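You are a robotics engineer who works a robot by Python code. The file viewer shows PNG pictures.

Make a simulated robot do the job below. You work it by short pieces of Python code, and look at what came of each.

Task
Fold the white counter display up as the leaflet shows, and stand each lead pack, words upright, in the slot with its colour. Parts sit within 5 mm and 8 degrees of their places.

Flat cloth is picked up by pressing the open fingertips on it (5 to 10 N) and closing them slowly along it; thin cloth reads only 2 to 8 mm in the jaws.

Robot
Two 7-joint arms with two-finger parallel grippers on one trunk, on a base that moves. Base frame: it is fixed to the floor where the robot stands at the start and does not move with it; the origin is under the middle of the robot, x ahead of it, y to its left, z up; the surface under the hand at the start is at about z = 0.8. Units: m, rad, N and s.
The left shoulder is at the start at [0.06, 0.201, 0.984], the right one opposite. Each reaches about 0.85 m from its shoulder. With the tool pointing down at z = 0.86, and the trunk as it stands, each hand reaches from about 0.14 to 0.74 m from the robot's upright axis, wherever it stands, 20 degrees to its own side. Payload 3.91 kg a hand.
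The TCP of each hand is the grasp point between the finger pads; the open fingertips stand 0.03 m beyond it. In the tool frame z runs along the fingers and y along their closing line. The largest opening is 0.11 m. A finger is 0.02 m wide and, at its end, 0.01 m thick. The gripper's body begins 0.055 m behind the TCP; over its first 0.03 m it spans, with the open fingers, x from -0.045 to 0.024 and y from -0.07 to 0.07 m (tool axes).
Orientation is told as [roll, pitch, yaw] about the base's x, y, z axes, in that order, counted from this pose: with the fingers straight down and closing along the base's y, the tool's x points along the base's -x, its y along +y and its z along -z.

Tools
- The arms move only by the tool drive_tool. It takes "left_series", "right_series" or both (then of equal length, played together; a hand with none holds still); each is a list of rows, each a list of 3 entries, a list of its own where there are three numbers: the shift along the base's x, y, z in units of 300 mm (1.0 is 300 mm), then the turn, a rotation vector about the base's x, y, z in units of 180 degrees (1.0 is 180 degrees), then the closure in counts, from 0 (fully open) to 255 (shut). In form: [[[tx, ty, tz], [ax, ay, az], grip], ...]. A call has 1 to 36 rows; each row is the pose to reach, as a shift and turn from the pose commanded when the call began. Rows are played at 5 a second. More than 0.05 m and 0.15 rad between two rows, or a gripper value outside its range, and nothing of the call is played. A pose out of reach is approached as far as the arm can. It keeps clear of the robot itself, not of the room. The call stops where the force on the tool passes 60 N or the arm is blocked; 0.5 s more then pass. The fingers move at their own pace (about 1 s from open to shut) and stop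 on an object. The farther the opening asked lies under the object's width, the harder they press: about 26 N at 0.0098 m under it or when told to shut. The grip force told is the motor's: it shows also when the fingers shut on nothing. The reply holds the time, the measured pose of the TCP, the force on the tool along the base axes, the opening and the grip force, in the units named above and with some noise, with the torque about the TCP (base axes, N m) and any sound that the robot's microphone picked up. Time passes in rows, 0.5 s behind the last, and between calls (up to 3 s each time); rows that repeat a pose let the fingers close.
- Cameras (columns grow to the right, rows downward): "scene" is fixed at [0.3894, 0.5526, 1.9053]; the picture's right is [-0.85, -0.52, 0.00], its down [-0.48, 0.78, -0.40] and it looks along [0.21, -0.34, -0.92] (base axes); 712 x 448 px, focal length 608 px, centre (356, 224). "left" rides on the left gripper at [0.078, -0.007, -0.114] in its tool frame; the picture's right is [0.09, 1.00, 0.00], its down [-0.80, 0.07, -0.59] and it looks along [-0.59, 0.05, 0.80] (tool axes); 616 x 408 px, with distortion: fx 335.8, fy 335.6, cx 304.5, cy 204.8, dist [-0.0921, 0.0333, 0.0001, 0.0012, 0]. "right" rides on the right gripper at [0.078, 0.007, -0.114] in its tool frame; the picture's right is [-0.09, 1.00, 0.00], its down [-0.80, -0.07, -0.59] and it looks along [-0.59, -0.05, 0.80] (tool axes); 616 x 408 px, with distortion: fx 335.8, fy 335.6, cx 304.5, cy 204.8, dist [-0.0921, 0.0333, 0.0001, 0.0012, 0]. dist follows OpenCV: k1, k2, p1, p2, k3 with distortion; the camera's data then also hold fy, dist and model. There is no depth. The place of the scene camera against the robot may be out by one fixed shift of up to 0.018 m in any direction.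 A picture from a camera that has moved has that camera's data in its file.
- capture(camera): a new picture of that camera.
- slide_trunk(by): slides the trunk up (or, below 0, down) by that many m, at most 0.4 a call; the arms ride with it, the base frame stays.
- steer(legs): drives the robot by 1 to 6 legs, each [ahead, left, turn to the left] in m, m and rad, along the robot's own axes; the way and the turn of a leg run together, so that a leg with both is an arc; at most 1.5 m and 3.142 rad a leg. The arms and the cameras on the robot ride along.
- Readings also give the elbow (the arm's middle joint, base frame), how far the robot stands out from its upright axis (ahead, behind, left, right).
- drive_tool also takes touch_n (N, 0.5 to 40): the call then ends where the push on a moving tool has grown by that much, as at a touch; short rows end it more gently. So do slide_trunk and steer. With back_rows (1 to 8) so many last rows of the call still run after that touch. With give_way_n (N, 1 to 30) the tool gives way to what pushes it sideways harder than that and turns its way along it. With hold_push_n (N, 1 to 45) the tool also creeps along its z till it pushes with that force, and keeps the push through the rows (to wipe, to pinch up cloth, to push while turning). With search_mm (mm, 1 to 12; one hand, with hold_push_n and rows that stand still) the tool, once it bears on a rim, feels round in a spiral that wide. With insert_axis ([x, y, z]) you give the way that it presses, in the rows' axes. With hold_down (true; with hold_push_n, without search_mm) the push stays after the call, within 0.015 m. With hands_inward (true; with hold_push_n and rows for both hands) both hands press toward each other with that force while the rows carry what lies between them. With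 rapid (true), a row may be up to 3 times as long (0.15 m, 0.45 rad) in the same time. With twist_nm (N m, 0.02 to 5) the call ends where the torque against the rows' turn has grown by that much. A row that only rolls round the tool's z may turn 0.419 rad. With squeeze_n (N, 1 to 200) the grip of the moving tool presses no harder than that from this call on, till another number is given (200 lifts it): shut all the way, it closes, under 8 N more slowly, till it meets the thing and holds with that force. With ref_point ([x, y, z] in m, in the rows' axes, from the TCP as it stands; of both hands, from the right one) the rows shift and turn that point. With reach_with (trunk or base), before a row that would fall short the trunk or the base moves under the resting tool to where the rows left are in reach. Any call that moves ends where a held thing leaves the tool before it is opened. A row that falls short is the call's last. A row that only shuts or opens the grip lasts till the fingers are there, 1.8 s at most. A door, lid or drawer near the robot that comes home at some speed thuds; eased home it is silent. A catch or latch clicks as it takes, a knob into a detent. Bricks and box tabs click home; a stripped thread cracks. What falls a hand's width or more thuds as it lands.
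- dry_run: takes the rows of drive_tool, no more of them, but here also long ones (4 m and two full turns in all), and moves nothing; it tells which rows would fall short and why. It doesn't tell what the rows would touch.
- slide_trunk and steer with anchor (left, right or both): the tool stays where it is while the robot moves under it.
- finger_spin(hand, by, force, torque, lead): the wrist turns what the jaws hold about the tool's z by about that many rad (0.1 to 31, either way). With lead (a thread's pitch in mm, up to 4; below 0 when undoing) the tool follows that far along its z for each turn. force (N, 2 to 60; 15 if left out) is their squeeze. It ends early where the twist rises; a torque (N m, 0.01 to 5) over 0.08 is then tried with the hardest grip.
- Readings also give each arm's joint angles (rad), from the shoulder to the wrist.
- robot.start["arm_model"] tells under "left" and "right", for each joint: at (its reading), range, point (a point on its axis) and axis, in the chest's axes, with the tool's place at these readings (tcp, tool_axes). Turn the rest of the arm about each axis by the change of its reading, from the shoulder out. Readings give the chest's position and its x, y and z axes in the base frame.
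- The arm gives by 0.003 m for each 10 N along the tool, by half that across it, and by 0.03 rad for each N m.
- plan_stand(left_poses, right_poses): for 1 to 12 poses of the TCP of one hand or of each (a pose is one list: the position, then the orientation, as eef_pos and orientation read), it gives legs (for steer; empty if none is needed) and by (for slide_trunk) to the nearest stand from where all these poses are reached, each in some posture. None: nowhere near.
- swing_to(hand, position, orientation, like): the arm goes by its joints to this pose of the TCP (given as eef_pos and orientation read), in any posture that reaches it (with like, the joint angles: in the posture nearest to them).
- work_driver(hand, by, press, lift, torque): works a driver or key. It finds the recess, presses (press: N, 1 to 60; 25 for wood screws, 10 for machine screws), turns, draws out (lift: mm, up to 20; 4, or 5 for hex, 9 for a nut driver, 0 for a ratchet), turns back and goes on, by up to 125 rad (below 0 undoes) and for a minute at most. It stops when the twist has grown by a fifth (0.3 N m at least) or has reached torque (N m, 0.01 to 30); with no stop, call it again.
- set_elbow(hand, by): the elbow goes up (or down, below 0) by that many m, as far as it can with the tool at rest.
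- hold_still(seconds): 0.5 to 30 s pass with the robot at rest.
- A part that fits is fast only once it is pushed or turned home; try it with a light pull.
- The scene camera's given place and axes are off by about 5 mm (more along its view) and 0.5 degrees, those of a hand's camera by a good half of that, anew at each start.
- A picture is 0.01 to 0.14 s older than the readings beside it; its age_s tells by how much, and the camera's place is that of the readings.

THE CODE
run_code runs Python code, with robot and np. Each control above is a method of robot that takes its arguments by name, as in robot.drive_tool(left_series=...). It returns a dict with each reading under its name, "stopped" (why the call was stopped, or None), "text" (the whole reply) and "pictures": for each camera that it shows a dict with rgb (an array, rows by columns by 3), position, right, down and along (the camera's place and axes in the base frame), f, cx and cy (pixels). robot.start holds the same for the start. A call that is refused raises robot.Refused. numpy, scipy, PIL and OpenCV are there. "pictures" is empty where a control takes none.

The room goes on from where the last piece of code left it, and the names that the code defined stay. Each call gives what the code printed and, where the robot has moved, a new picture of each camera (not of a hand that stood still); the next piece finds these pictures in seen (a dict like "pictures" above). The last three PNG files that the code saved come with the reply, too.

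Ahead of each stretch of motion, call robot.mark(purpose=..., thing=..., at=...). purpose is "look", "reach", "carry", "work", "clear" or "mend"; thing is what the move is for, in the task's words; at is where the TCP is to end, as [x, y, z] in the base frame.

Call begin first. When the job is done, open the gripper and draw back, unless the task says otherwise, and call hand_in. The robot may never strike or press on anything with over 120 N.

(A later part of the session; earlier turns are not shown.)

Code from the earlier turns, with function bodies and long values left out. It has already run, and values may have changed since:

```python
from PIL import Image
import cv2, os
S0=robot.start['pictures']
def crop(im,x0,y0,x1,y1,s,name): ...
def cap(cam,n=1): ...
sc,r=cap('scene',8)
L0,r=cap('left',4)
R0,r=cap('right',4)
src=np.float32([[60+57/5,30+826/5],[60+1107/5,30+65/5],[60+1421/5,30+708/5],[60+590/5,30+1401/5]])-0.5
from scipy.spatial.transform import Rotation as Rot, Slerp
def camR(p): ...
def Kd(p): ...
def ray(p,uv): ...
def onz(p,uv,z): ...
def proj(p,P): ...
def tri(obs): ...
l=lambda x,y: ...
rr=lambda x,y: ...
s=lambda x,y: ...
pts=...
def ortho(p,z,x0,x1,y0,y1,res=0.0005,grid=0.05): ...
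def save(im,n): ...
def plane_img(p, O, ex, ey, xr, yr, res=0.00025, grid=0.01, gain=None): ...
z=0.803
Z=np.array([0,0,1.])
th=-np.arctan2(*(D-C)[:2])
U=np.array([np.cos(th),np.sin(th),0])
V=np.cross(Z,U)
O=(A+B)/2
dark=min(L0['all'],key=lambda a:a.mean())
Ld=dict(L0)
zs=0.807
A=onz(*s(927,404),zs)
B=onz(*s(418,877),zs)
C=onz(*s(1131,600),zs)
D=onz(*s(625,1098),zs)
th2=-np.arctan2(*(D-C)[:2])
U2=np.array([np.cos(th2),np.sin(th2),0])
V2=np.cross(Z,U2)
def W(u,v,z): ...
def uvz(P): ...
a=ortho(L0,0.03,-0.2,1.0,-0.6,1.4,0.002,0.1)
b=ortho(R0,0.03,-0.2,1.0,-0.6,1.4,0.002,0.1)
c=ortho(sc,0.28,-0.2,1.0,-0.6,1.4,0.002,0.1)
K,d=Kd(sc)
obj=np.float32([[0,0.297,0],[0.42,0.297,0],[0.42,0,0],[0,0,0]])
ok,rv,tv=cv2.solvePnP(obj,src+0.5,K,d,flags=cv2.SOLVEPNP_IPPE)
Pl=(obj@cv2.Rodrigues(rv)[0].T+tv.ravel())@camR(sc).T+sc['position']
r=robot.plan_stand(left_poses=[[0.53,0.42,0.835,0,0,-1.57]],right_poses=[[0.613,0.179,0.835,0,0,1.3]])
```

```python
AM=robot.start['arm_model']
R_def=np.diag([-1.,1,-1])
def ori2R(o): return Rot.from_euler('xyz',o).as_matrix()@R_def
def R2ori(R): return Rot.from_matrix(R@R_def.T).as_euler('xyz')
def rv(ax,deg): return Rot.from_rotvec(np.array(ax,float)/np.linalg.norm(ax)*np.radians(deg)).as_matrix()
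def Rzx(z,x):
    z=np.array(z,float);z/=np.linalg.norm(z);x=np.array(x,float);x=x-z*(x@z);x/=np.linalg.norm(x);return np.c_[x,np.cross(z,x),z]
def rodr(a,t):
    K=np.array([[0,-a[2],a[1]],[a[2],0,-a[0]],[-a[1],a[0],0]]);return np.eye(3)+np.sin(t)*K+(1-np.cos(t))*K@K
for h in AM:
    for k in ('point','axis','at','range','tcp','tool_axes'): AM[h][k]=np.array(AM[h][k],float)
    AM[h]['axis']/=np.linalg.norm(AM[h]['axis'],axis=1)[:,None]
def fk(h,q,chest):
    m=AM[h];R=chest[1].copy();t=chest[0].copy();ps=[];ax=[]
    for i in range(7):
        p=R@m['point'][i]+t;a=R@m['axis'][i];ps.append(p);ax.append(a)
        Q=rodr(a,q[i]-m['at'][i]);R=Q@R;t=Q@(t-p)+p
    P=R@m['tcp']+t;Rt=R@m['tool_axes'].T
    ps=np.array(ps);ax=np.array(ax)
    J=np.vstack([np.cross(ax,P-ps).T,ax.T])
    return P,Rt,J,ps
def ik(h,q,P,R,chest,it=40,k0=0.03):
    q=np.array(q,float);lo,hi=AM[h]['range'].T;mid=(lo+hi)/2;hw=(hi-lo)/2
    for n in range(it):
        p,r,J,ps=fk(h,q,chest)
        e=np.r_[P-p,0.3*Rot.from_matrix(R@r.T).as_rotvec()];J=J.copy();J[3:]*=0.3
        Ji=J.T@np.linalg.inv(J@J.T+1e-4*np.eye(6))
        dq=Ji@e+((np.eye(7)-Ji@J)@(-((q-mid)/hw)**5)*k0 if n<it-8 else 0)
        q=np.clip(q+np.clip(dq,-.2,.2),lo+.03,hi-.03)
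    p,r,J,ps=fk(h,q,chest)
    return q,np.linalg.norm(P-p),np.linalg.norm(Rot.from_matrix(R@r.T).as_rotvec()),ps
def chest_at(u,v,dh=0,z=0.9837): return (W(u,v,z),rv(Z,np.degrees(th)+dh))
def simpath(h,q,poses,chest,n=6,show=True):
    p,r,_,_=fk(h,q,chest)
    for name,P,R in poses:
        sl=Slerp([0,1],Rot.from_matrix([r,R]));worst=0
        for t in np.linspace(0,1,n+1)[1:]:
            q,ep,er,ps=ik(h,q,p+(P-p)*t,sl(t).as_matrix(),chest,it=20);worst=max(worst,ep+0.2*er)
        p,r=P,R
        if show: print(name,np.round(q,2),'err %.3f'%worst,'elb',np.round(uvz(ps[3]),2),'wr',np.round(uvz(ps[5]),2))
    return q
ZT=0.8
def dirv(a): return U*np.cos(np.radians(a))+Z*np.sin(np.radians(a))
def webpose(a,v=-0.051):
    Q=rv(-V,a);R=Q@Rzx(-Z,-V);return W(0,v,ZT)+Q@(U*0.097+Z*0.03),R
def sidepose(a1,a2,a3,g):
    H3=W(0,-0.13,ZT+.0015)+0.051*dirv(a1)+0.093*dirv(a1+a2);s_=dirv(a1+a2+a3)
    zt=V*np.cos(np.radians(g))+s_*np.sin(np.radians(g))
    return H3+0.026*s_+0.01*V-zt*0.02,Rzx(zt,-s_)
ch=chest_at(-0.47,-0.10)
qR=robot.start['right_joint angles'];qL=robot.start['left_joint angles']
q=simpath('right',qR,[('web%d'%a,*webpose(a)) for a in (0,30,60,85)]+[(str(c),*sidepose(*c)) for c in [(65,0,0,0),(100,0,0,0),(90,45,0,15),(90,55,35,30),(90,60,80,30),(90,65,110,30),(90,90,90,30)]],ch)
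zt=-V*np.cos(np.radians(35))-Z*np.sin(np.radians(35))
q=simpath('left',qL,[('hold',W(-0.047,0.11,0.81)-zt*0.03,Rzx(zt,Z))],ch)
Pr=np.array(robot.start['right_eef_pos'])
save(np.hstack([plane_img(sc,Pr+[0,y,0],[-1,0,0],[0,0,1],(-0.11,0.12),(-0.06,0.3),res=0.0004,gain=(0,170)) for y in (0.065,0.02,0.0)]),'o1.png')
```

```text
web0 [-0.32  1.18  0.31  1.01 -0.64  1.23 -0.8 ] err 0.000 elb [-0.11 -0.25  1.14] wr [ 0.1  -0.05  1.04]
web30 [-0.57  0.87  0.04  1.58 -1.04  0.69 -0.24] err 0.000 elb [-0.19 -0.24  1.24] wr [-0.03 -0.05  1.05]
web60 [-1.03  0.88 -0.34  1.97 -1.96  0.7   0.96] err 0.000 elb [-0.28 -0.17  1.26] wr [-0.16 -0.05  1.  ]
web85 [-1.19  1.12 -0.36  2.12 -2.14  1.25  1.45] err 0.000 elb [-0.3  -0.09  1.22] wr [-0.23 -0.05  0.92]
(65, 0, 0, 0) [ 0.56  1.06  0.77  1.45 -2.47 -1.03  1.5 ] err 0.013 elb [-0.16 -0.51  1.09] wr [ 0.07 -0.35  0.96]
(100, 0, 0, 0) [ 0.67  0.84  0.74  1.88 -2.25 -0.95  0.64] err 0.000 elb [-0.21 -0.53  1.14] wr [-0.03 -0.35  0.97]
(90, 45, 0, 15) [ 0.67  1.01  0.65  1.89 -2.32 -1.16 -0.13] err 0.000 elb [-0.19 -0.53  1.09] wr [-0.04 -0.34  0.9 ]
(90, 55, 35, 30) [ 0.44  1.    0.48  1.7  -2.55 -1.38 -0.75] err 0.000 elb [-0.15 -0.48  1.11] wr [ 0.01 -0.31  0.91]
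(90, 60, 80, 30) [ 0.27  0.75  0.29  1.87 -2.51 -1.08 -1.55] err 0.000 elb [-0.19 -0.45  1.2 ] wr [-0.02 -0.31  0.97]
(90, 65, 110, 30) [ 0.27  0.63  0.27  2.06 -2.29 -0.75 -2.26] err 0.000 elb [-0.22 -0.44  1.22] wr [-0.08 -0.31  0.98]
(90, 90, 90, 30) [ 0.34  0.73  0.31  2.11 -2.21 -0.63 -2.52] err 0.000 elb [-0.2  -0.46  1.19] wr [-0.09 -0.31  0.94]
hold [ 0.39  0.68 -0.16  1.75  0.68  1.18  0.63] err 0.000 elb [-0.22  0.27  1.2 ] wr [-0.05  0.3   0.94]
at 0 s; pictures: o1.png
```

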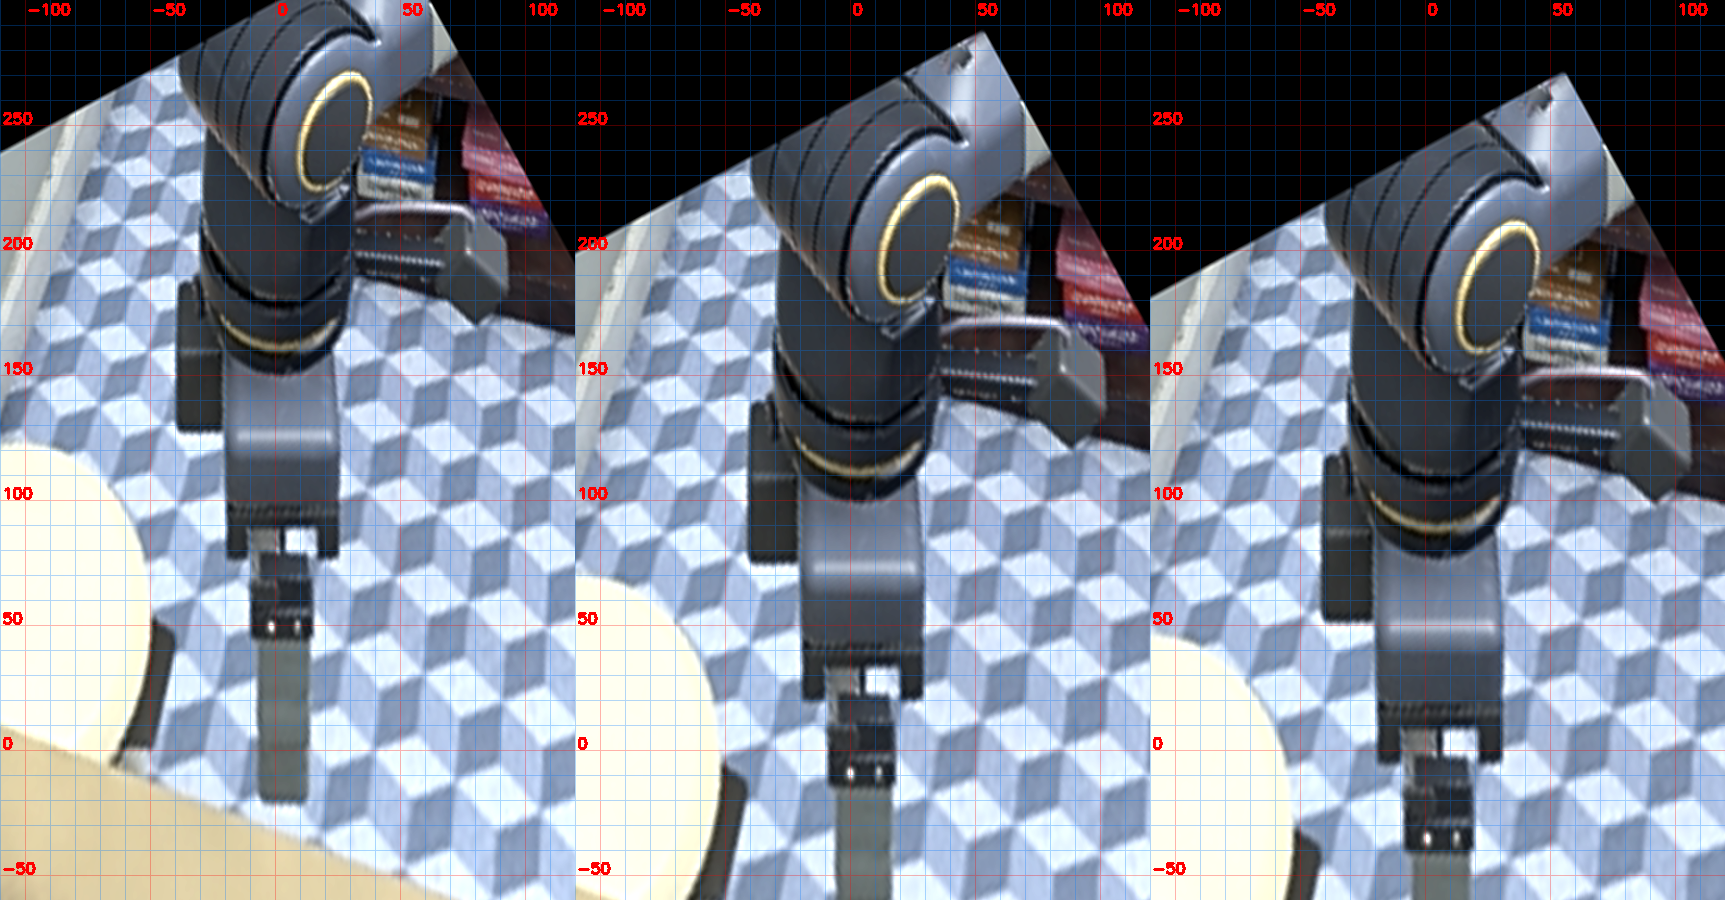

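```python
last=dict(robot.start)
def upd(r,show=True,keys=None):
    last.update({k:v for k,v in r.items() if k!='pictures'})
    if show: print(r['text'])
    return r
def goto_stand(u,v,dh=0,**kw):
    x,y,h=last['robot x, y, heading'];T=W(u,v,0);t=th+np.radians(dh)-h
    d=rv(Z,-np.degrees(h))[:2,:2]@(T[:2]-[x,y])
    if abs(t)>1e-4: d=np.linalg.solve(np.array([[np.sin(t),-(1-np.cos(t))],[1-np.cos(t),np.sin(t)]])/t,d)
    return upd(robot.steer(legs=[[float(d[0]),float(d[1]),float(t)]],**kw))
def mark(p,t,at): robot.mark(purpose=p,thing=t,at=[float(a) for a in at])
mark('reach','white counter display',W(-0.47+0.367,-0.10-0.089,1.104))
r=goto_stand(-0.47,-0.10)
print(uvz(np.array(r['chest position'])))
```

```text
time_s: 2.0
left_eef_pos: [0.4806, 0.422, 1.1342]
left_orientation: [0.001, 0.004, -0.281]
left_contact_force: [0.1, -0.9, 0.1]
left_torque: [0.03, -0.01, -0.03]
left_opening: 0.1103
left_grasp_force: 0.1
left_joint angles: [-0.159, 0.012, 0.084, 1.517, -0.342, 1.695, 0.211]
left_elbow: [0.2069, 0.5736, 1.3005]
right_eef_pos: [0.3844, 0.0946, 1.1025]
right_orientation: [0.0, 0.002, -0.283]
right_contact_force: [-0.3, -0.1, -0.2]
right_torque: [0.01, -0.03, 0.01]
right_opening: 0.1101
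right_grasp_force: 0.1
right_joint angles: [-0.515, 0.206, 0.12, 1.574, -0.304, 1.578, 0.668]
right_elbow: [0.0956, -0.0214, 1.3076]
trunk travel left (down, up): [-0.428, 0.162]
robot x, y, heading: [0.0585, 0.2872, -0.28]
stands out: [0.419, 0.287, 0.385, 0.359]
chest position: [0.0585, 0.2826, 0.9836]
chest axes: [[0.9609, -0.2769, -0.0011], [0.2769, 0.9609, 0.0004], [0.0009, -0.0007, 1.0]]
[-0.4655 -0.0983  0.9836]
at 2 s; pictures: scene, right, left
```

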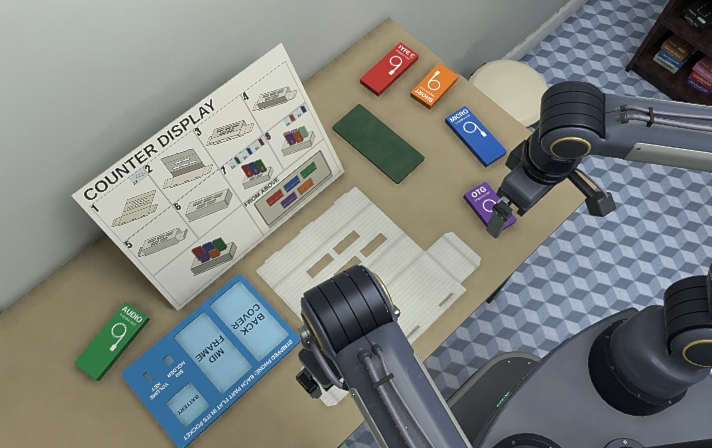

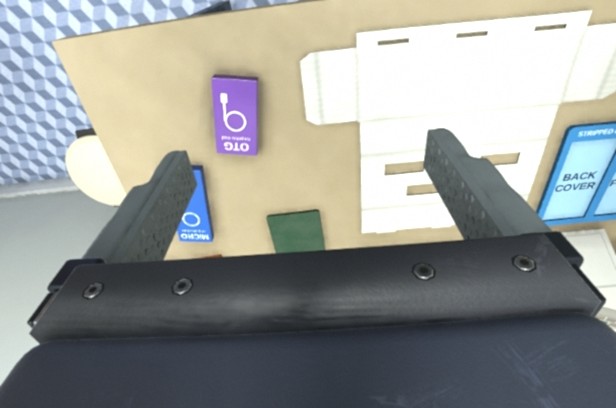

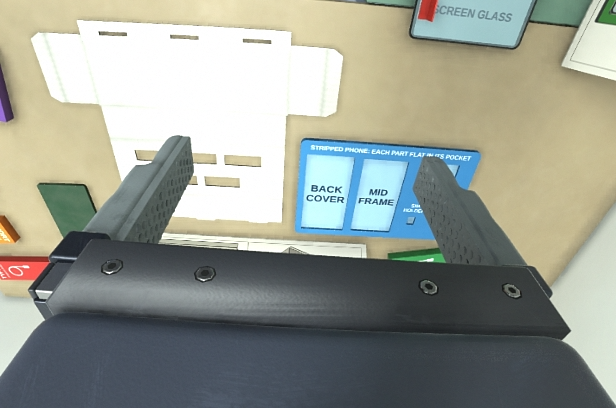

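```python
from scipy.ndimage import gaussian_filter1d
VIEWS=[('left',L0),('right',R0),('left',cap('left',3)[0]),('right',cap('right',3)[0])]
GR={'left':0.11,'right':0.11}
def pose(h): return np.array(last[h+'_eef_pos'],float),ori2R(last[h+'_orientation'])
def chest(): return (np.array(last['chest position'],float),np.array(last['chest axes'],float).T)
def cnt(o): return float(np.clip(255*(1-o/0.11),0,255))
def dense(start,wps,smooth=0.015):
    Ps=[start[0]];Qs=[Rot.from_matrix(start[1]).as_quat()];Gs=[start[2]];p,r,g=start
    for P,R,G in wps:
        G=g if G is None else G
        L=max(np.linalg.norm(P-p),0.3*np.linalg.norm(Rot.from_matrix(R@r.T).as_rotvec()),1e-3);n=int(np.ceil(L/0.0005))
        ts=np.linspace(0,1,n+1)[1:];qq=Slerp([0,1],Rot.from_matrix([r,R]))(ts).as_quat()
        for t,q in zip(ts,qq):
            Ps.append(p+(P-p)*t);Qs.append(q if q@Qs[-1]>0 else -q);Gs.append(g+(G-g)*t)
        p,r,g=P,R,G
    A=np.c_[Ps,Qs,Gs]
    if smooth and len(A)>6:
        sg=smooth/0.0005;m=min(len(A)-1,int(4*sg)+1);sg=min(sg,m/4)
        B=np.vstack([2*A[0]-A[m:0:-1],A,2*A[-1]-A[-2:-m-2:-1]])
        A[:,:7]=gaussian_filter1d(B,sg,axis=0)[m:-m,:7]
    return A
def cost(A,vmax,wmax):
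    r=Rot.from_quat(A[:,3:7]);dp=np.linalg.norm(np.diff(A[:,:3],axis=0),axis=1);da=(r[1:]*r[:-1].inv()).magnitude()
    return np.r_[0,np.cumsum(np.maximum(np.maximum(dp/(vmax*.2),da/(wmax*.2)),1e-6))]
def prof(n):
    w=np.minimum(1,np.minimum(np.arange(n)+.6,np.arange(n)[::-1]+.6)/2.2);return np.cumsum(w)
def plan(wps,vmax=0.2,wmax=0.7,smooth=0.015,nmin=1,starts=None):
    D={h:dense((starts[h] if starts and h in starts else pose(h))+(GR[h],),w,smooth) for h,w in wps.items()};C={h:cost(D[h],vmax,wmax) for h in D}
    n=nmin
    while prof(n)[-1]<max(c[-1] for c in C.values()): n+=1
    f=prof(n)/prof(n)[-1];out={}
    for h in D:
        A=np.array([np.interp(f*C[h][-1],C[h],D[h][:,j]) for j in range(8)]).T
        out[h]=[(a[:3],Rot.from_quat(a[3:7]).as_matrix(),a[7]) for a in A]
    return out
def rows(ref,seq): return [[((P-ref[0])/0.3).tolist(),(Rot.from_matrix(R@ref[1].T).as_rotvec()/np.pi).tolist(),cnt(g)] for P,R,g in seq]
CMD={h:pose(h) for h in GR}
def brief(r,hs=('left','right')):
    for h in hs:
        F=np.array(last[h+'_contact_force']);T=np.array(last[h+'_torque'])
        print(h,'uvz',np.round(uvz(pose(h)[0])*1000,1),'F(uvz)',np.round([F@U,F@V,F[2]],1),'T',np.round([T@U,T@V,T[2]],2),'open',last[h+'_opening'],'gf',last[h+'_grasp_force'],'q',np.round(last[h+'_joint angles'],2))
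    ex=[x for x in r['text'].split('\n') if not x.startswith(('left_','right_','trunk travel','robot x','stands out','chest'))]
    print('  ',ex,'| stopped:',r.get('stopped'))
def play(seqs,refs=None,show=True,**kw):
    refs={h:(refs[h] if refs and h in refs else pose(h)) for h in seqs};n=len(next(iter(seqs.values())))
    k=int(np.ceil(n/36));ed=np.linspace(0,n,k+1).astype(int)
    for a,b in zip(ed[:-1],ed[1:]):
        r=upd(robot.drive_tool(**{h+'_series':rows(refs[h],seqs[h][a:b]) for h in seqs},**kw),False)
        for h in seqs: refs[h]=seqs[h][b-1][:2];GR[h]=seqs[h][b-1][2];CMD[h]=refs[h]
        if r['stopped']:
            for h in seqs: CMD[h]=pose(h)
            break
    if show:
        brief(r,list(seqs))
        for h in seqs:
            P,R=pose(h);d=P-seqs[h][-1][0];e=Rot.from_matrix(R@seqs[h][-1][1].T).as_rotvec()
            print('   err',h,np.round(np.array([d@U,d@V,d[2]])*1000,1),np.round(np.degrees([e@U,e@V,e[2]]),1),'rows',n)
    return r
def move(wps,vmax=0.2,wmax=0.7,smooth=0.015,nmin=1,cmd=False,hold=0,**kw):
    st={h:CMD[h] for h in wps} if cmd else None
    s=plan(wps,vmax,wmax,smooth,nmin,st)
    for h in s: s[h]+=[s[h][-1]]*hold
    return play(s,st,**kw)
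def dry(wps,vmax=0.2,wmax=0.7,smooth=0.015):
    s=plan(wps,vmax,wmax,smooth);n=len(next(iter(s.values())));ix=np.unique(np.linspace(0,n-1,min(n,36)).round().astype(int))
    r=robot.dry_run(**{h+'_series':rows(pose(h),[s[h][i] for i in ix]) for h in s});print(n,r['text']);return r
def tipose(T,R): return T-R[:,2]*0.03,R
ztL=-V*np.cos(np.radians(35))-Z*np.sin(np.radians(35));RL=Rzx(ztL,Z)
PLh,_=tipose(W(-0.045,0.108,0.835),RL)
Pw,Rw=webpose(0)
wp={'left':[(PLh+Z*0.05,RL,0.03),(PLh,RL,0.03)],'right':[(Pw+Z*0.08,Rw,0.03),(Pw+Z*0.022,Rw,0.03)]}
r=dry(wp);print(r.keys())
```

```text
16 every row is in reach
dict_keys(['stopped', 'text', 'every row is in reach', 'pictures'])
at 2 s; pictures: scene
```

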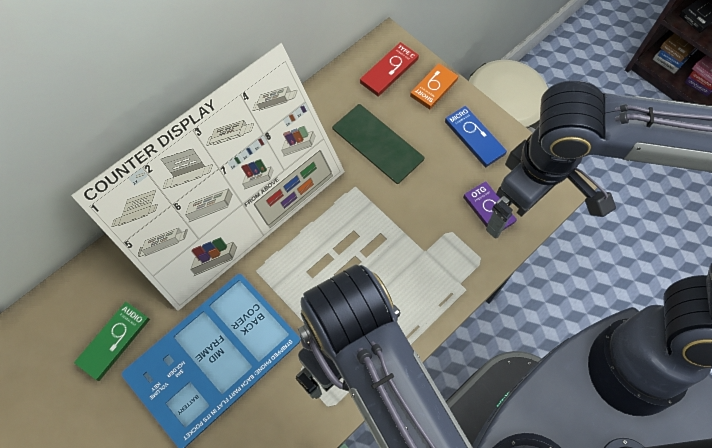

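```python
mark('reach','white counter display',Pw)
r=move(wp)
```

```text
left uvz [-45.7 133.6 854.2] F(uvz) [-0.3  0.6  0.5] T [0.01 0.01 0.  ] open 0.0304 gf 0.0 q [ 0.35  0.59 -0.2   1.79  0.68  1.2   0.65]
right uvz [ 95.7 -48.7 853.7] F(uvz) [0.3 0.3 0.7] T [-0.02 -0.03  0.01] open 0.0305 gf 0.1 q [-0.35  1.13  0.29  1.02 -0.6   1.26 -0.82]
   ['time_s: 6.3', "left joints allow a turn about the tool's z of: [5.236, -2.618]", "right joints allow a turn about the tool's z of: [4.363, -2.269]"] | stopped: None
   err left [-0.7  1.   2. ] [ 0.3 -0.2 -0.1] rows 16
   err right [-1.3  2.3  1.7] [-0.1  0.1  0.2] rows 16
at 6 s; pictures: scene, right, left
```

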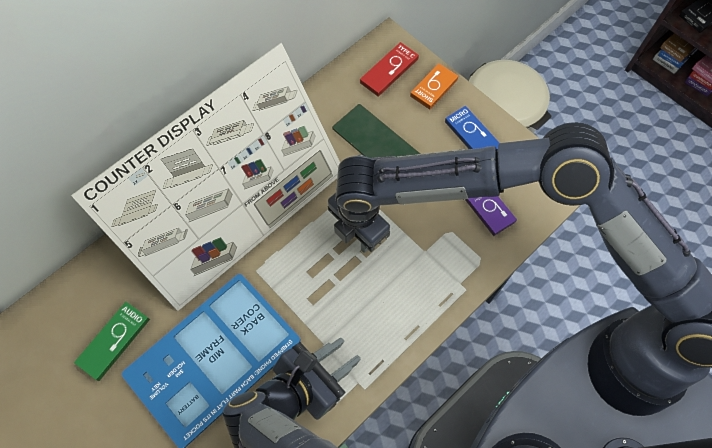

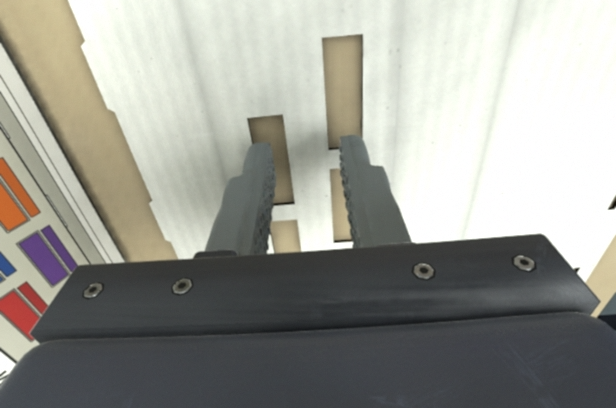

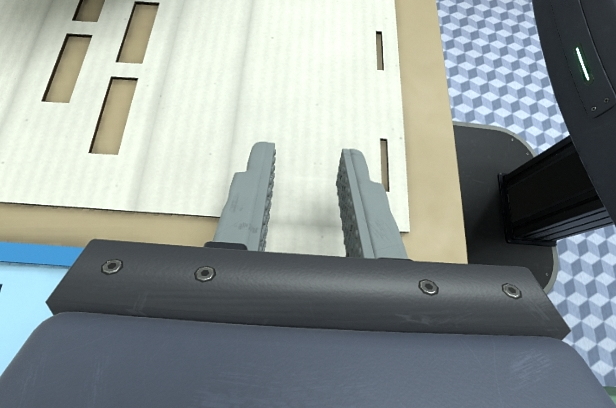

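```python
def capd(cam,n=6,k=2):
    p,_=cap(cam,n);a=sorted(p['all'],key=lambda a:a.mean())[:k];p['rgb']=np.clip(np.mean(a,0)+.5,0,255).astype(np.uint8);p['cam']=cam;del p['all'];return p
L2=capd('left');R2=capd('right')
VIEWS+=[('left',L2),('right',R2)]
for h,p in VIEWS:
    p['cam']=h
    if 'all' in p: p['rgb']=min(p['all'],key=lambda a:a.mean()).astype(np.uint8)
sc['cam']='scene'
def overlay(p,lines,box=None,s=3,col=(255,0,0),gain=None):
    x0,y0,x1,y1=box or (0,0,p['rgb'].shape[1],p['rgb'].shape[0])
    im=cv2.resize(np.ascontiguousarray(p['rgb'][y0:y1,x0:x1]),None,fx=s,fy=s,interpolation=cv2.INTER_CUBIC)
    if gain: im=np.clip((im.astype(float)-gain[0])*255/(gain[1]-gain[0]),0,255).astype(np.uint8)
    for L in lines:
        L=np.array(L);D=np.vstack([np.linspace(a,b,12) for a,b in zip(L[:-1],L[1:])]);uv=proj(p,D)
        for a,b in zip(uv[:-1],uv[1:]):
            if min(a.min(),b.min())>-200 and max(a.max(),b.max())<900:
                cv2.line(im,tuple(np.round(((a-[x0,y0])*s-.5)*16).astype(int).tolist()),tuple(np.round(((b-[x0,y0])*s-.5)*16).astype(int).tolist()),col,1,cv2.LINE_AA,4)
    return im
def fingerlines(P,R,o):
    out=[]
    for sg in (1,-1):
        y=sg*o/2
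        out.append([P+R@np.array(a) for a in [(.01,y,-.02),(.01,y,.03),(-.01,y,.03),(-.01,y,-.02)]])
        out.append([P+R@np.array(a) for a in [(.01,y,.03),(.01,y+sg*.01,.03),(.01,y+sg*.01,.02)]])
    return out
for h,p in VIEWS[-2:]:
    P,R=pose(h);print(h,R.T@(p['position']-P),(R.T@camR(p)).T)
for h in GR:
    p=S0[h];P=np.array(robot.start[h+'_eef_pos']);R=ori2R(robot.start[h+'_orientation']);print(h,R.T@(p['position']-P),(R.T@camR(p)).T)
save(np.vstack([overlay(R2,fingerlines(*pose('right'),0.0305),(180,20,440,270),4),overlay(L2,fingerlines(*pose('left'),0.0304),(180,110,440,270),4)]),'o1.png')
save(np.vstack([overlay(S0[h],fingerlines(np.array(robot.start[h+'_eef_pos']),ori2R(robot.start[h+'_orientation']),0.1102),(110,110,510,270),4) for h in GR]),'o2.png')
```

```text
left [ 0.078  -0.0085 -0.1133] [[ 0.0877  0.9961  0.0003]
 [-0.8003  0.0707 -0.5954]
 [-0.5931  0.0521  0.8034]]
right [ 0.0787  0.0064 -0.1139] [[-0.0884  0.9961 -0.0009]
 [-0.8001 -0.0716 -0.5955]
 [-0.5931 -0.0519  0.8034]]
left [ 0.0792 -0.0078 -0.1131] [[ 0.0875  0.9961  0.0019]
 [-0.8003  0.0713 -0.5953]
 [-0.5931  0.0506  0.8036]]
right [ 0.0785  0.0058 -0.1127] [[-0.0864  0.9963 -0.0015]
 [-0.801  -0.0703 -0.5945]
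 [-0.5923 -0.0502  0.8041]]
at 6 s; pictures: o1.png, o2.png
```

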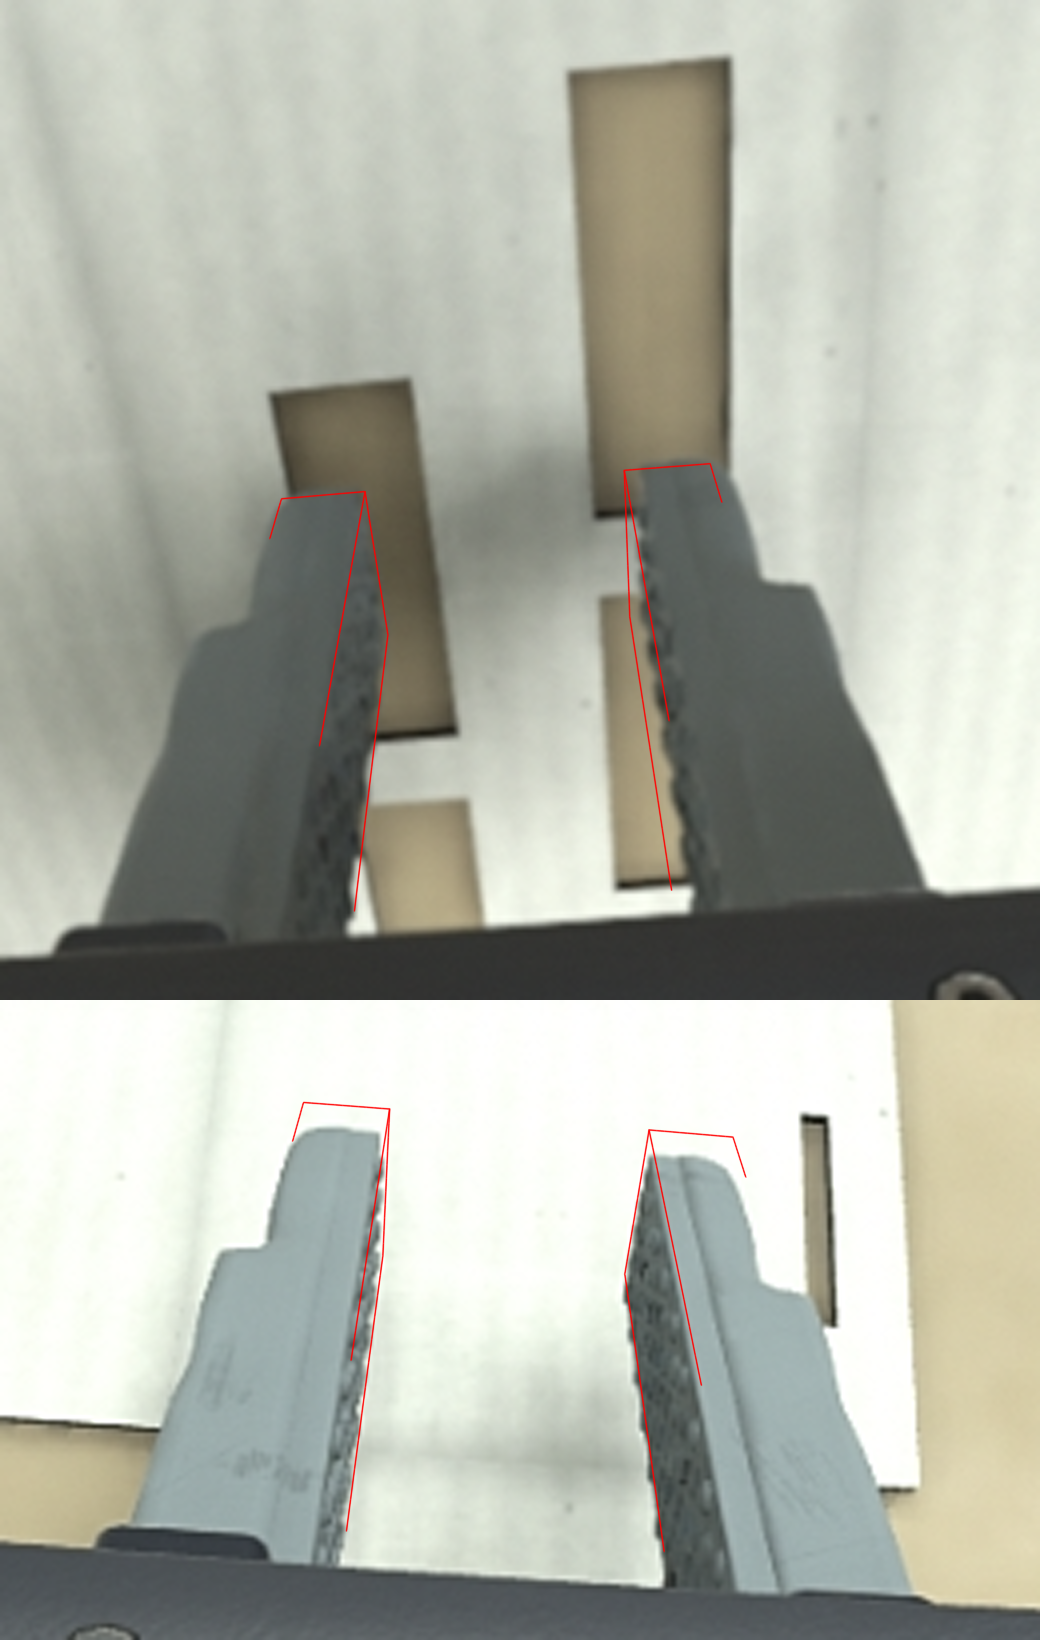

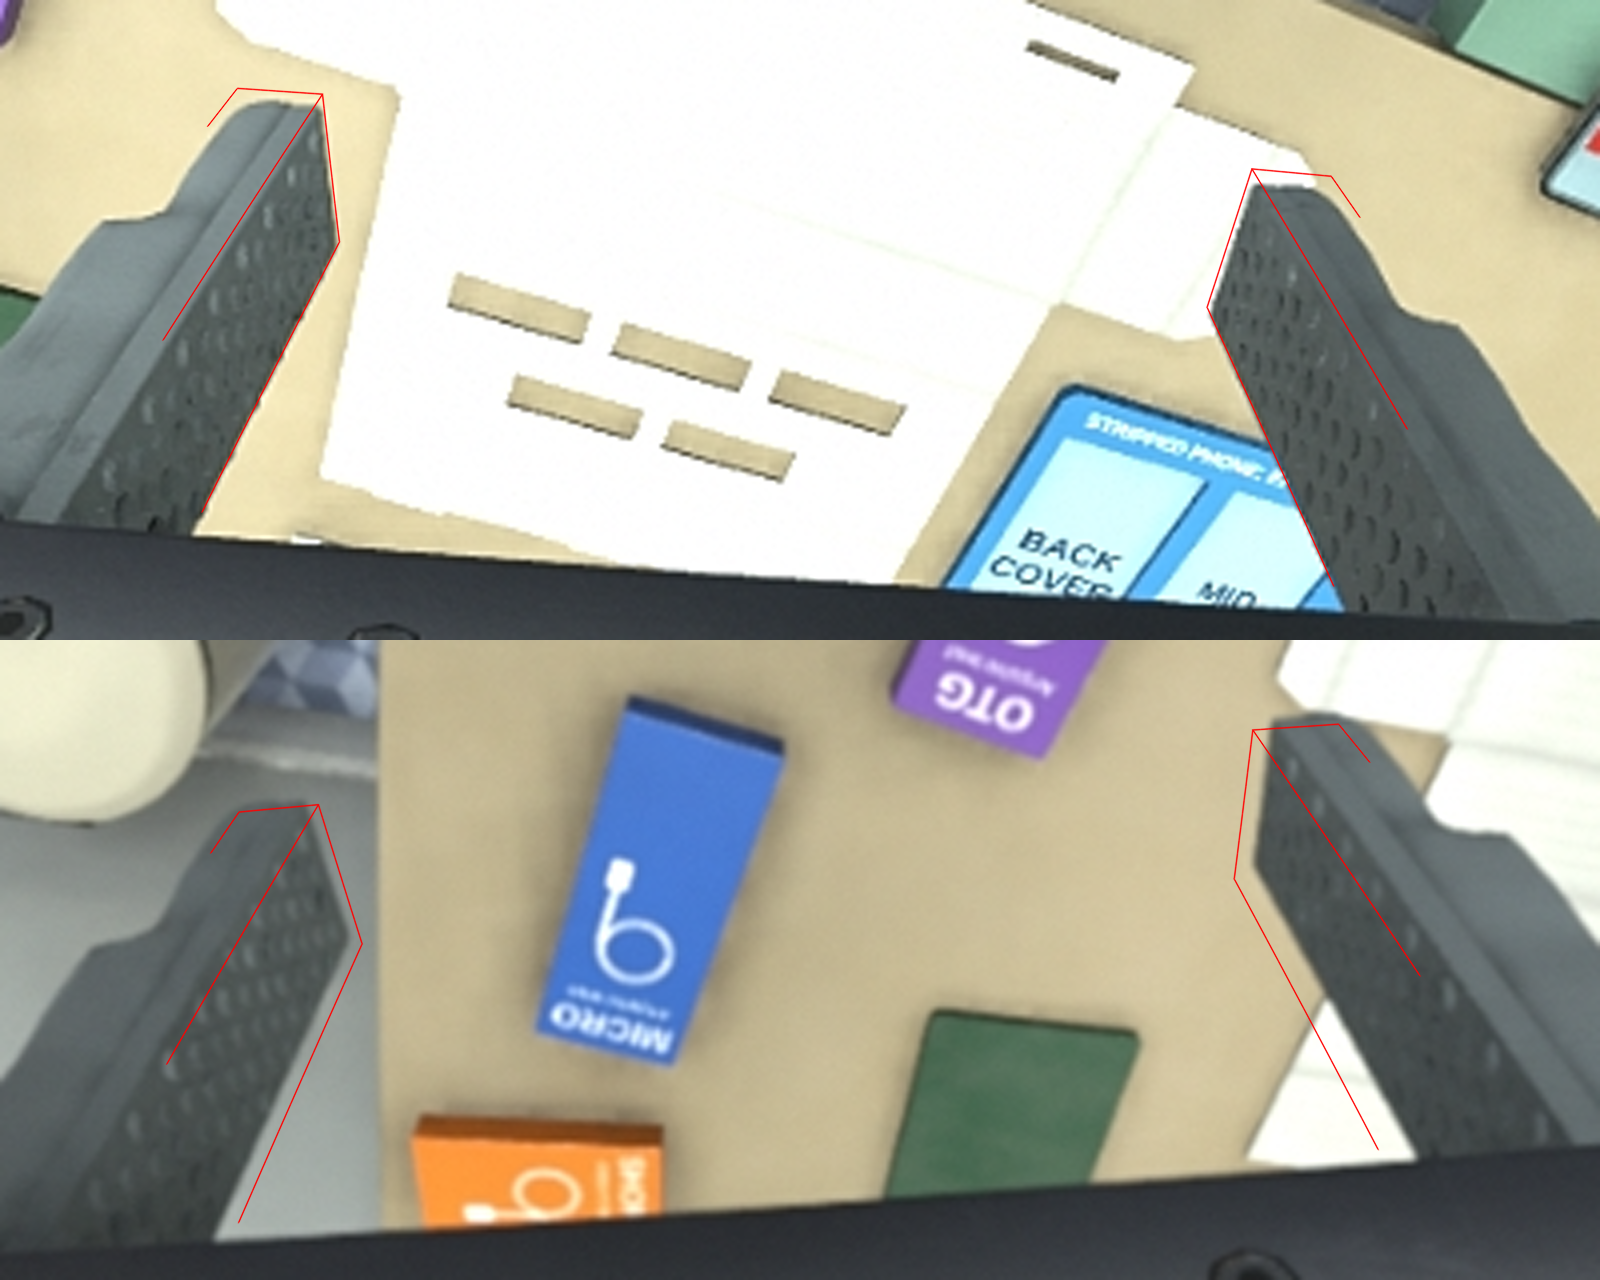

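```python
from scipy.optimize import least_squares
from scipy.ndimage import map_coordinates
print([cap('right')[0]['position'] for i in range(3)], seen['right']['position'])
names=['uf','hw','hs','ue0','ue1','ve','ufar','b0','b1','f0','f1','sw','sp']
dim0=np.array([-.107,.1315,.130,-.091,-.001,.199,.1935,.068,.086,.108,.126,.028,.068])
def segs(d):
    uf,hw,hs,ue0,ue1,ve,ufar,b0,b1,f0,f1,sw,sp=d;S=[]  # (a,b,outward)
    S.append(((uf,-hw),(uf,hw),(-1,0)))
    for g in (1,-1):
        S+=[((uf,g*hw),(ue0,g*hw),(0,g)),((ue0,g*hw),(ue0,g*.184),(-1,0)),((ue1,g*.135),(ue1,g*.184),(1,0)),((-.081,g*ve),(-.011,g*ve),(0,g)),((.003,g*hs),(ufar,g*hs),(0,g)),((ufar,g*hs),(ufar,g*.11),(1,0)),((ufar,g*.02),(ufar,g*.07),(1,0))]
    for u0,u1,cs in ((b0,b1,(-sp,0,sp)),(f0,f1,(-sp/2,sp/2))):
        for c in cs: S+=[((u0,c-sw),(u0,c+sw),(1,0)),((u1,c-sw),(u1,c+sw),(-1,0)),((u0,c-sw),(u1,c-sw),(0,1)),((u0,c+sw),(u1,c+sw),(0,-1))]
    return np.array(S,float)
NS=[max(2,int(np.linalg.norm(s_[1]-s_[0])/0.006)) for s_ in segs(dim0)]
def samp(d):
    S=segs(d);return np.vstack([s_[0]+(s_[1]-s_[0])*((np.arange(n)+1)/(n+1))[:,None] for s_,n in zip(S,NS)]),np.vstack([np.tile(s_[2],(n,1)) for s_,n in zip(S,NS)])
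def toW(b,uv): c,s_=np.cos(b[3]),np.sin(b[3]);return np.c_[b[0]+c*uv[:,0]-s_*uv[:,1],b[1]+s_*uv[:,0]+c*uv[:,1],np.full(len(uv),b[2])]
def fixcam(p,e):
    q=dict(p);Rm=Rot.from_matrix(camR(p)).as_matrix();q['position']=p['position']+Rm@e[:3];Rn=Rm@Rot.from_rotvec(e[3:6]).as_matrix();q['right'],q['down'],q['along']=Rn.T;return q
def detect(p,b,d,rad):
    pts,nn=samp(d);a=proj(p,toW(b,pts));tg=proj(p,toW(b,pts+1e-3*nn[:,::-1]))-a;o=proj(p,toW(b,pts+1e-3*nn))-a
    n=np.c_[-tg[:,1],tg[:,0]];n/=np.linalg.norm(n,axis=1)[:,None]+1e-12;n*=np.sign((n*o).sum(1))[:,None]
    im=p['rgb'].astype(float);out=[];ts=np.arange(-rad-3,rad+3.01,.25)
    for i in range(len(a)):
        xy=a[i]+ts[:,None]*n[i]-.5
        if xy.min()<1 or xy[:,0].max()>im.shape[1]-2 or xy[:,1].max()>im.shape[0]-2: continue
        B=map_coordinates(im[...,2],xy.T[::-1],order=1);Rr=map_coordinates(im[...,0],xy.T[::-1],order=1)
        g=-gaussian_filter1d(B,2.5,order=1);k=np.argmax(g[12:-12])+12
        if g[k]<3 or B[k-12]<150 or Rr[k+12]-B[k+12]<18 or Rr[k-12]-B[k-12]>20 or g[k]<max(g[k-1],g[k+1]): continue
        out.append((i,*(a[i]+ts[k]*n[i]),*n[i]))
    return np.array(out)
MOUNT={}
for h,sg in (('left',1),('right',-1)):
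    MOUNT[h]=(np.array([.0783,-sg*.0069,-.1135]),Rot.from_matrix(np.array([[sg*.0872,.9962,0],[-.8005,sg*.0701,-.5952],[-.5929,sg*.0519,.8036]]).T).as_matrix())
def toolcam(h):
    p=dict(S0[h]);p['position']=MOUNT[h][0];p['right'],p['down'],p['along']=MOUNT[h][1].T;return p
FO={'left':[(1,-1,.1103,110+320/4,110+104/4),(-1,-1,.1103,110+336/4,110+243/4),(1,1,.1103,110+1254/4,110+184/4),(-1,1,.1103,110+1212/4,110+318/4),(1,-1,.0304,180+380/4,110+133/4),(1,1,.0304,180+652/4,110+155/4),(-1,1,.0304,180+626/4,110+296/4)],
'right':[(1,-1,.1101,110+306/4,110+161/4),(-1,-1,.1101,110+349/4,110+298/4),(1,1,.1101,110+1272/4,110+79/4),(-1,1,.1101,110+1254/4,110+224/4),(1,-1,.0305,180+362/4,20+490/4),(1,1,.0305,180+641/4,20+464/4)]}
allv=[p for h,p in VIEWS]+[sc];ci={'left':0,'right':1,'scene':2}
x=np.r_[O[0],O[1],0.803,th,dim0,np.zeros(18),0.01,0.03,0,np.zeros(3)]
def unp(x): return x[:4],x[4:17],x[17:35].reshape(3,6),x[35:38],x[38:41]
def res(x,obs,parts=False):
    b,d,E,fg,bias=unp(x);pts=toW(b,samp(d)[0]);r=[]
    for p,o in zip(allv,obs):
        a=proj(fixcam(p,E[ci[p['cam']]]),pts[o[:,0].astype(int)]);r.append((((a-o[:,1:3])*o[:,3:5]).sum(1)+bias[ci[p['cam']]])/0.6)
    for h in FO:
        F=np.array(FO[h]);a=proj(fixcam(toolcam(h),E[ci[h]]),np.c_[F[:,0]*fg[0],F[:,1]*(F[:,2]/2+fg[2]),np.full(len(F),fg[1])]);r.append((a-F[:,3:]).ravel()/0.6)
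    r+=[E[:2,:3].ravel()/.003,E[:2,3:].ravel()/.005,E[2,:3]/.012,E[2,3:]/.009,(fg-[.01,.03,0])/[.001,.001,.001]]
    return r if parts else np.concatenate(r)
for rad in (8,3,2):
    b,d,E,fg,bias=unp(x);obs=[detect(fixcam(p,E[ci[p['cam']]]),b,d,rad if p['position'][2]<1.1 else min(rad,4)) for p in allv]
    x=least_squares(res,x,args=(obs,),loss='soft_l1',x_scale=np.r_[np.full(38,1e-3),1,1,1]).x
    print([(len(a),round(float(np.median(abs(a))*.6),2)) for a in res(x,obs,True)[:9]])
b,d,E,fg,bias=unp(x)
print(b,np.degrees(b[3]),dict(zip(names,np.round(d*1000,1).tolist())),E,fg,bias,sep='\n')
```

```text
[array([0.5862, 0.1077, 0.9677]), array([0.5862, 0.1077, 0.9677]), array([0.5862, 0.1077, 0.9677])] [0.5862 0.1077 0.9677]
[(272, 0.14), (96, 0.15), (245, 0.17), (175, 0.13), (115, 0.13), (67, 0.17), (294, 0.08), (14, 1.54), (12, 0.39)]
[(271, 0.15), (120, 0.06), (241, 0.19), (205, 0.14), (121, 0.17), (68, 0.22), (288, 0.06), (14, 1.54), (12, 0.46)]
[(263, 0.11), (116, 0.2), (233, 0.18), (198, 0.2), (120, 0.18), (68, 0.26), (279, 0.04), (14, 1.49), (12, 0.42)]
[ 0.5077  0.2605  0.8016 -0.2661]
-15.246618844594032
{'uf': -81.7, 'hw': 132.4, 'hs': 130.5, 'ue0': -65.6, 'ue1': 24.5, 've': 199.3, 'ufar': 218.9, 'b0': 93.7, 'b1': 112.0, 'f0': 133.8, 'f1': 152.1, 'sw': 28.1, 'sp': 68.1}
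[[-0.0002 -0.0017 -0.0015  0.0003 -0.0007 -0.0001]
 [-0.0023  0.      0.0057  0.0016  0.0023  0.0079]
 [-0.007  -0.0021  0.0118 -0.0034  0.004   0.0046]]
[0.0095 0.0296 0.0006]
[-0.0544  0.005  -0.0274]
at 6 s; pictures: none, as the robot has not moved
```

```python
O=toW(b,np.array([[0.026,0]]))[0];th=b[3];U=np.array([np.cos(th),np.sin(th),0]);V=np.cross(Z,U)
ECAM={k:E[i].copy() for k,i in ci.items()}
def cal(p,cam=None): return fixcam(p,ECAM[cam or p['cam']])
def campose(h,p=None):
    p=p or cap(h)[0];R=Rot.from_matrix(camR(p)).as_matrix()@MOUNT[h][1].T;return p['position']-R@MOUNT[h][0],R
def look(cam,n=5): return cal(capd(cam,n if cam!='scene' else 2))
for h in GR:
    P,R=campose(h);print(h,uvz(P)*1000,uvz(pose(h)[0])*1000,'tip',uvz(P+R[:,2]*.03)*1000)
ztL=-V*np.cos(np.radians(35))-Z*np.sin(np.radians(35));RL=Rzx(ztL,Z)
PL,_=tipose(W(-0.047,0.11,0.805),RL)
mark('work','white counter display',PL)
r=move({'left':[(PL+Z*0.014,RL,0.03),(PL,RL,0.03)]},vmax=0.02,smooth=0.003,touch_n=12)
```

```text
left [-43.4182 134.3846 853.8905] [-45.0315 134.33   854.2   ] tip [-43.4196 109.8997 836.5558]
right [ 96.4867 -48.5404 854.1417] [ 96.0338 -48.1979 853.7   ] tip [ 96.4307 -48.5579 824.1418]
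left uvz [-47.9 133.4 828. ] F(uvz) [1.4 0.4 1. ] T [ 0.01 -0.04  0.01] open 0.0304 gf 0.1 q [ 0.38  0.65 -0.19  1.79  0.7   1.18  0.6 ]
   ['time_s: 8.9', "left joints allow a turn about the tool's z of: [5.061, -2.618]", "stopped in row 11 (left hand): the force on the tool changed by as much as was asked; the commanded pose now lies on the row's line, as far along as the tool got"] | stopped: stopped in row 11 (left hand): the force on the tool changed by as much as was asked; the commanded pose now lies on the row's line, as far along as the tool got
   err left [-0.9 -1.1  5.8] [-0.3  0.2 -0.2] rows 11
at 9 s; pictures: scene, left
```

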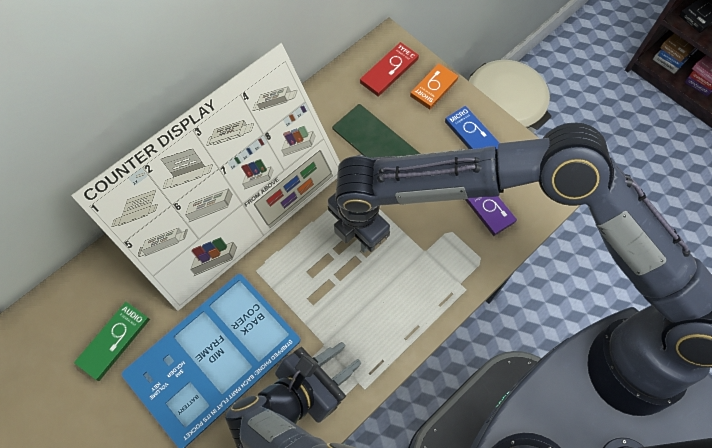

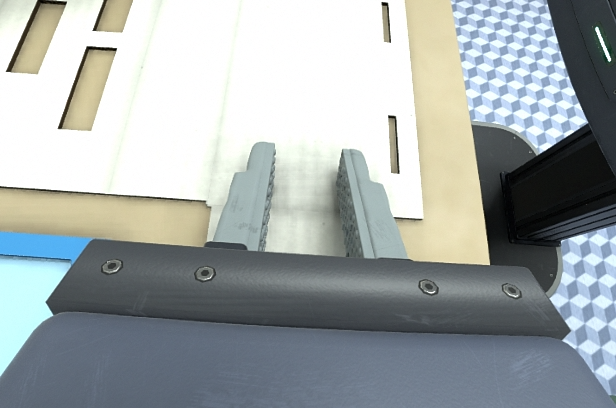

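```python
_pose_cache={}
def pose(h):
    k=(h,last['time_s'])
    if k not in _pose_cache:
        P,R=campose(h);P2=np.array(last[h+'_eef_pos'],float);R2_=ori2R(last[h+'_orientation'])
        _pose_cache[k]=((P+P2)/2,Rot.from_matrix([R,R2_]).mean().as_matrix())
    return _pose_cache[k]
for h in GR: print(h,uvz(campose(h)[0])*1000,uvz(last[h+'_eef_pos'])*1000)
P,R=pose('left');Pw,Rw=webpose(0)
mark('reach','white counter display',Pw)
r=move({'left':[(P-Z*0.0035,R,0.03)],'right':[(Pw+Z*0.006,Rw,0.03)]},vmax=0.04,smooth=0)
for h in GR: print(h,uvz(campose(h)[0])*1000,uvz(last[h+'_eef_pos'])*1000)
def rect(u0,u1,v0,v1,z): return [W(u0,v0,z),W(u1,v0,z),W(u1,v1,z),W(u0,v1,z),W(u0,v0,z)]
def flatslots(z=0.8016): return [rect(.0677,.086,c-.028,c+.028,z) for c in (-.068,0,.068)]+[rect(.1078,.1261,c-.028,c+.028,z) for c in (-.034,.034)]
p=look('right');save(overlay(p,flatslots()+fingerlines(*campose('right'),0.0317),(180,0,440,270),5),'o1.png')
```

```text
left [-46.7888 133.3315 827.8118] [-47.8996 133.4446 828.    ]
right [ 96.5177 -48.4338 854.0283] [ 96.1303 -48.1716 853.5   ]
left uvz [-47.7 134.  827.2] F(uvz) [-0.3 -0.1 10.8] T [-0.24 -0.    0.  ] open 0.0304 gf 0.1 q [ 0.39  0.66 -0.19  1.78  0.7   1.18  0.59]
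right uvz [ 97.3 -51.5 836.5] F(uvz) [-0.3  0.2 -0.8] T [0.02 0.01 0.  ] open 0.0305 gf 0.0 q [-0.34  1.15  0.28  1.04 -0.61  1.22 -0.82]
   ['time_s: 10.3', "left joints allow a turn about the tool's z of: [5.061, -2.618]", "right joints allow a turn about the tool's z of: [4.363, -2.269]"] | stopped: None
   err left [-0.4  0.6  2.8] [-0.4 -0.1 -0. ] rows 5
   err right [ 0.3 -0.5  0.5] [-0.1  0.1  0.1] rows 5
left [-47.7049 134.2582 826.9317] [-47.7855 133.7867 827.5   ]
right [ 97.2934 -52.242  836.3063] [ 97.3753 -50.838  836.7   ]
at 10 s; pictures: scene, right, o1.png
```

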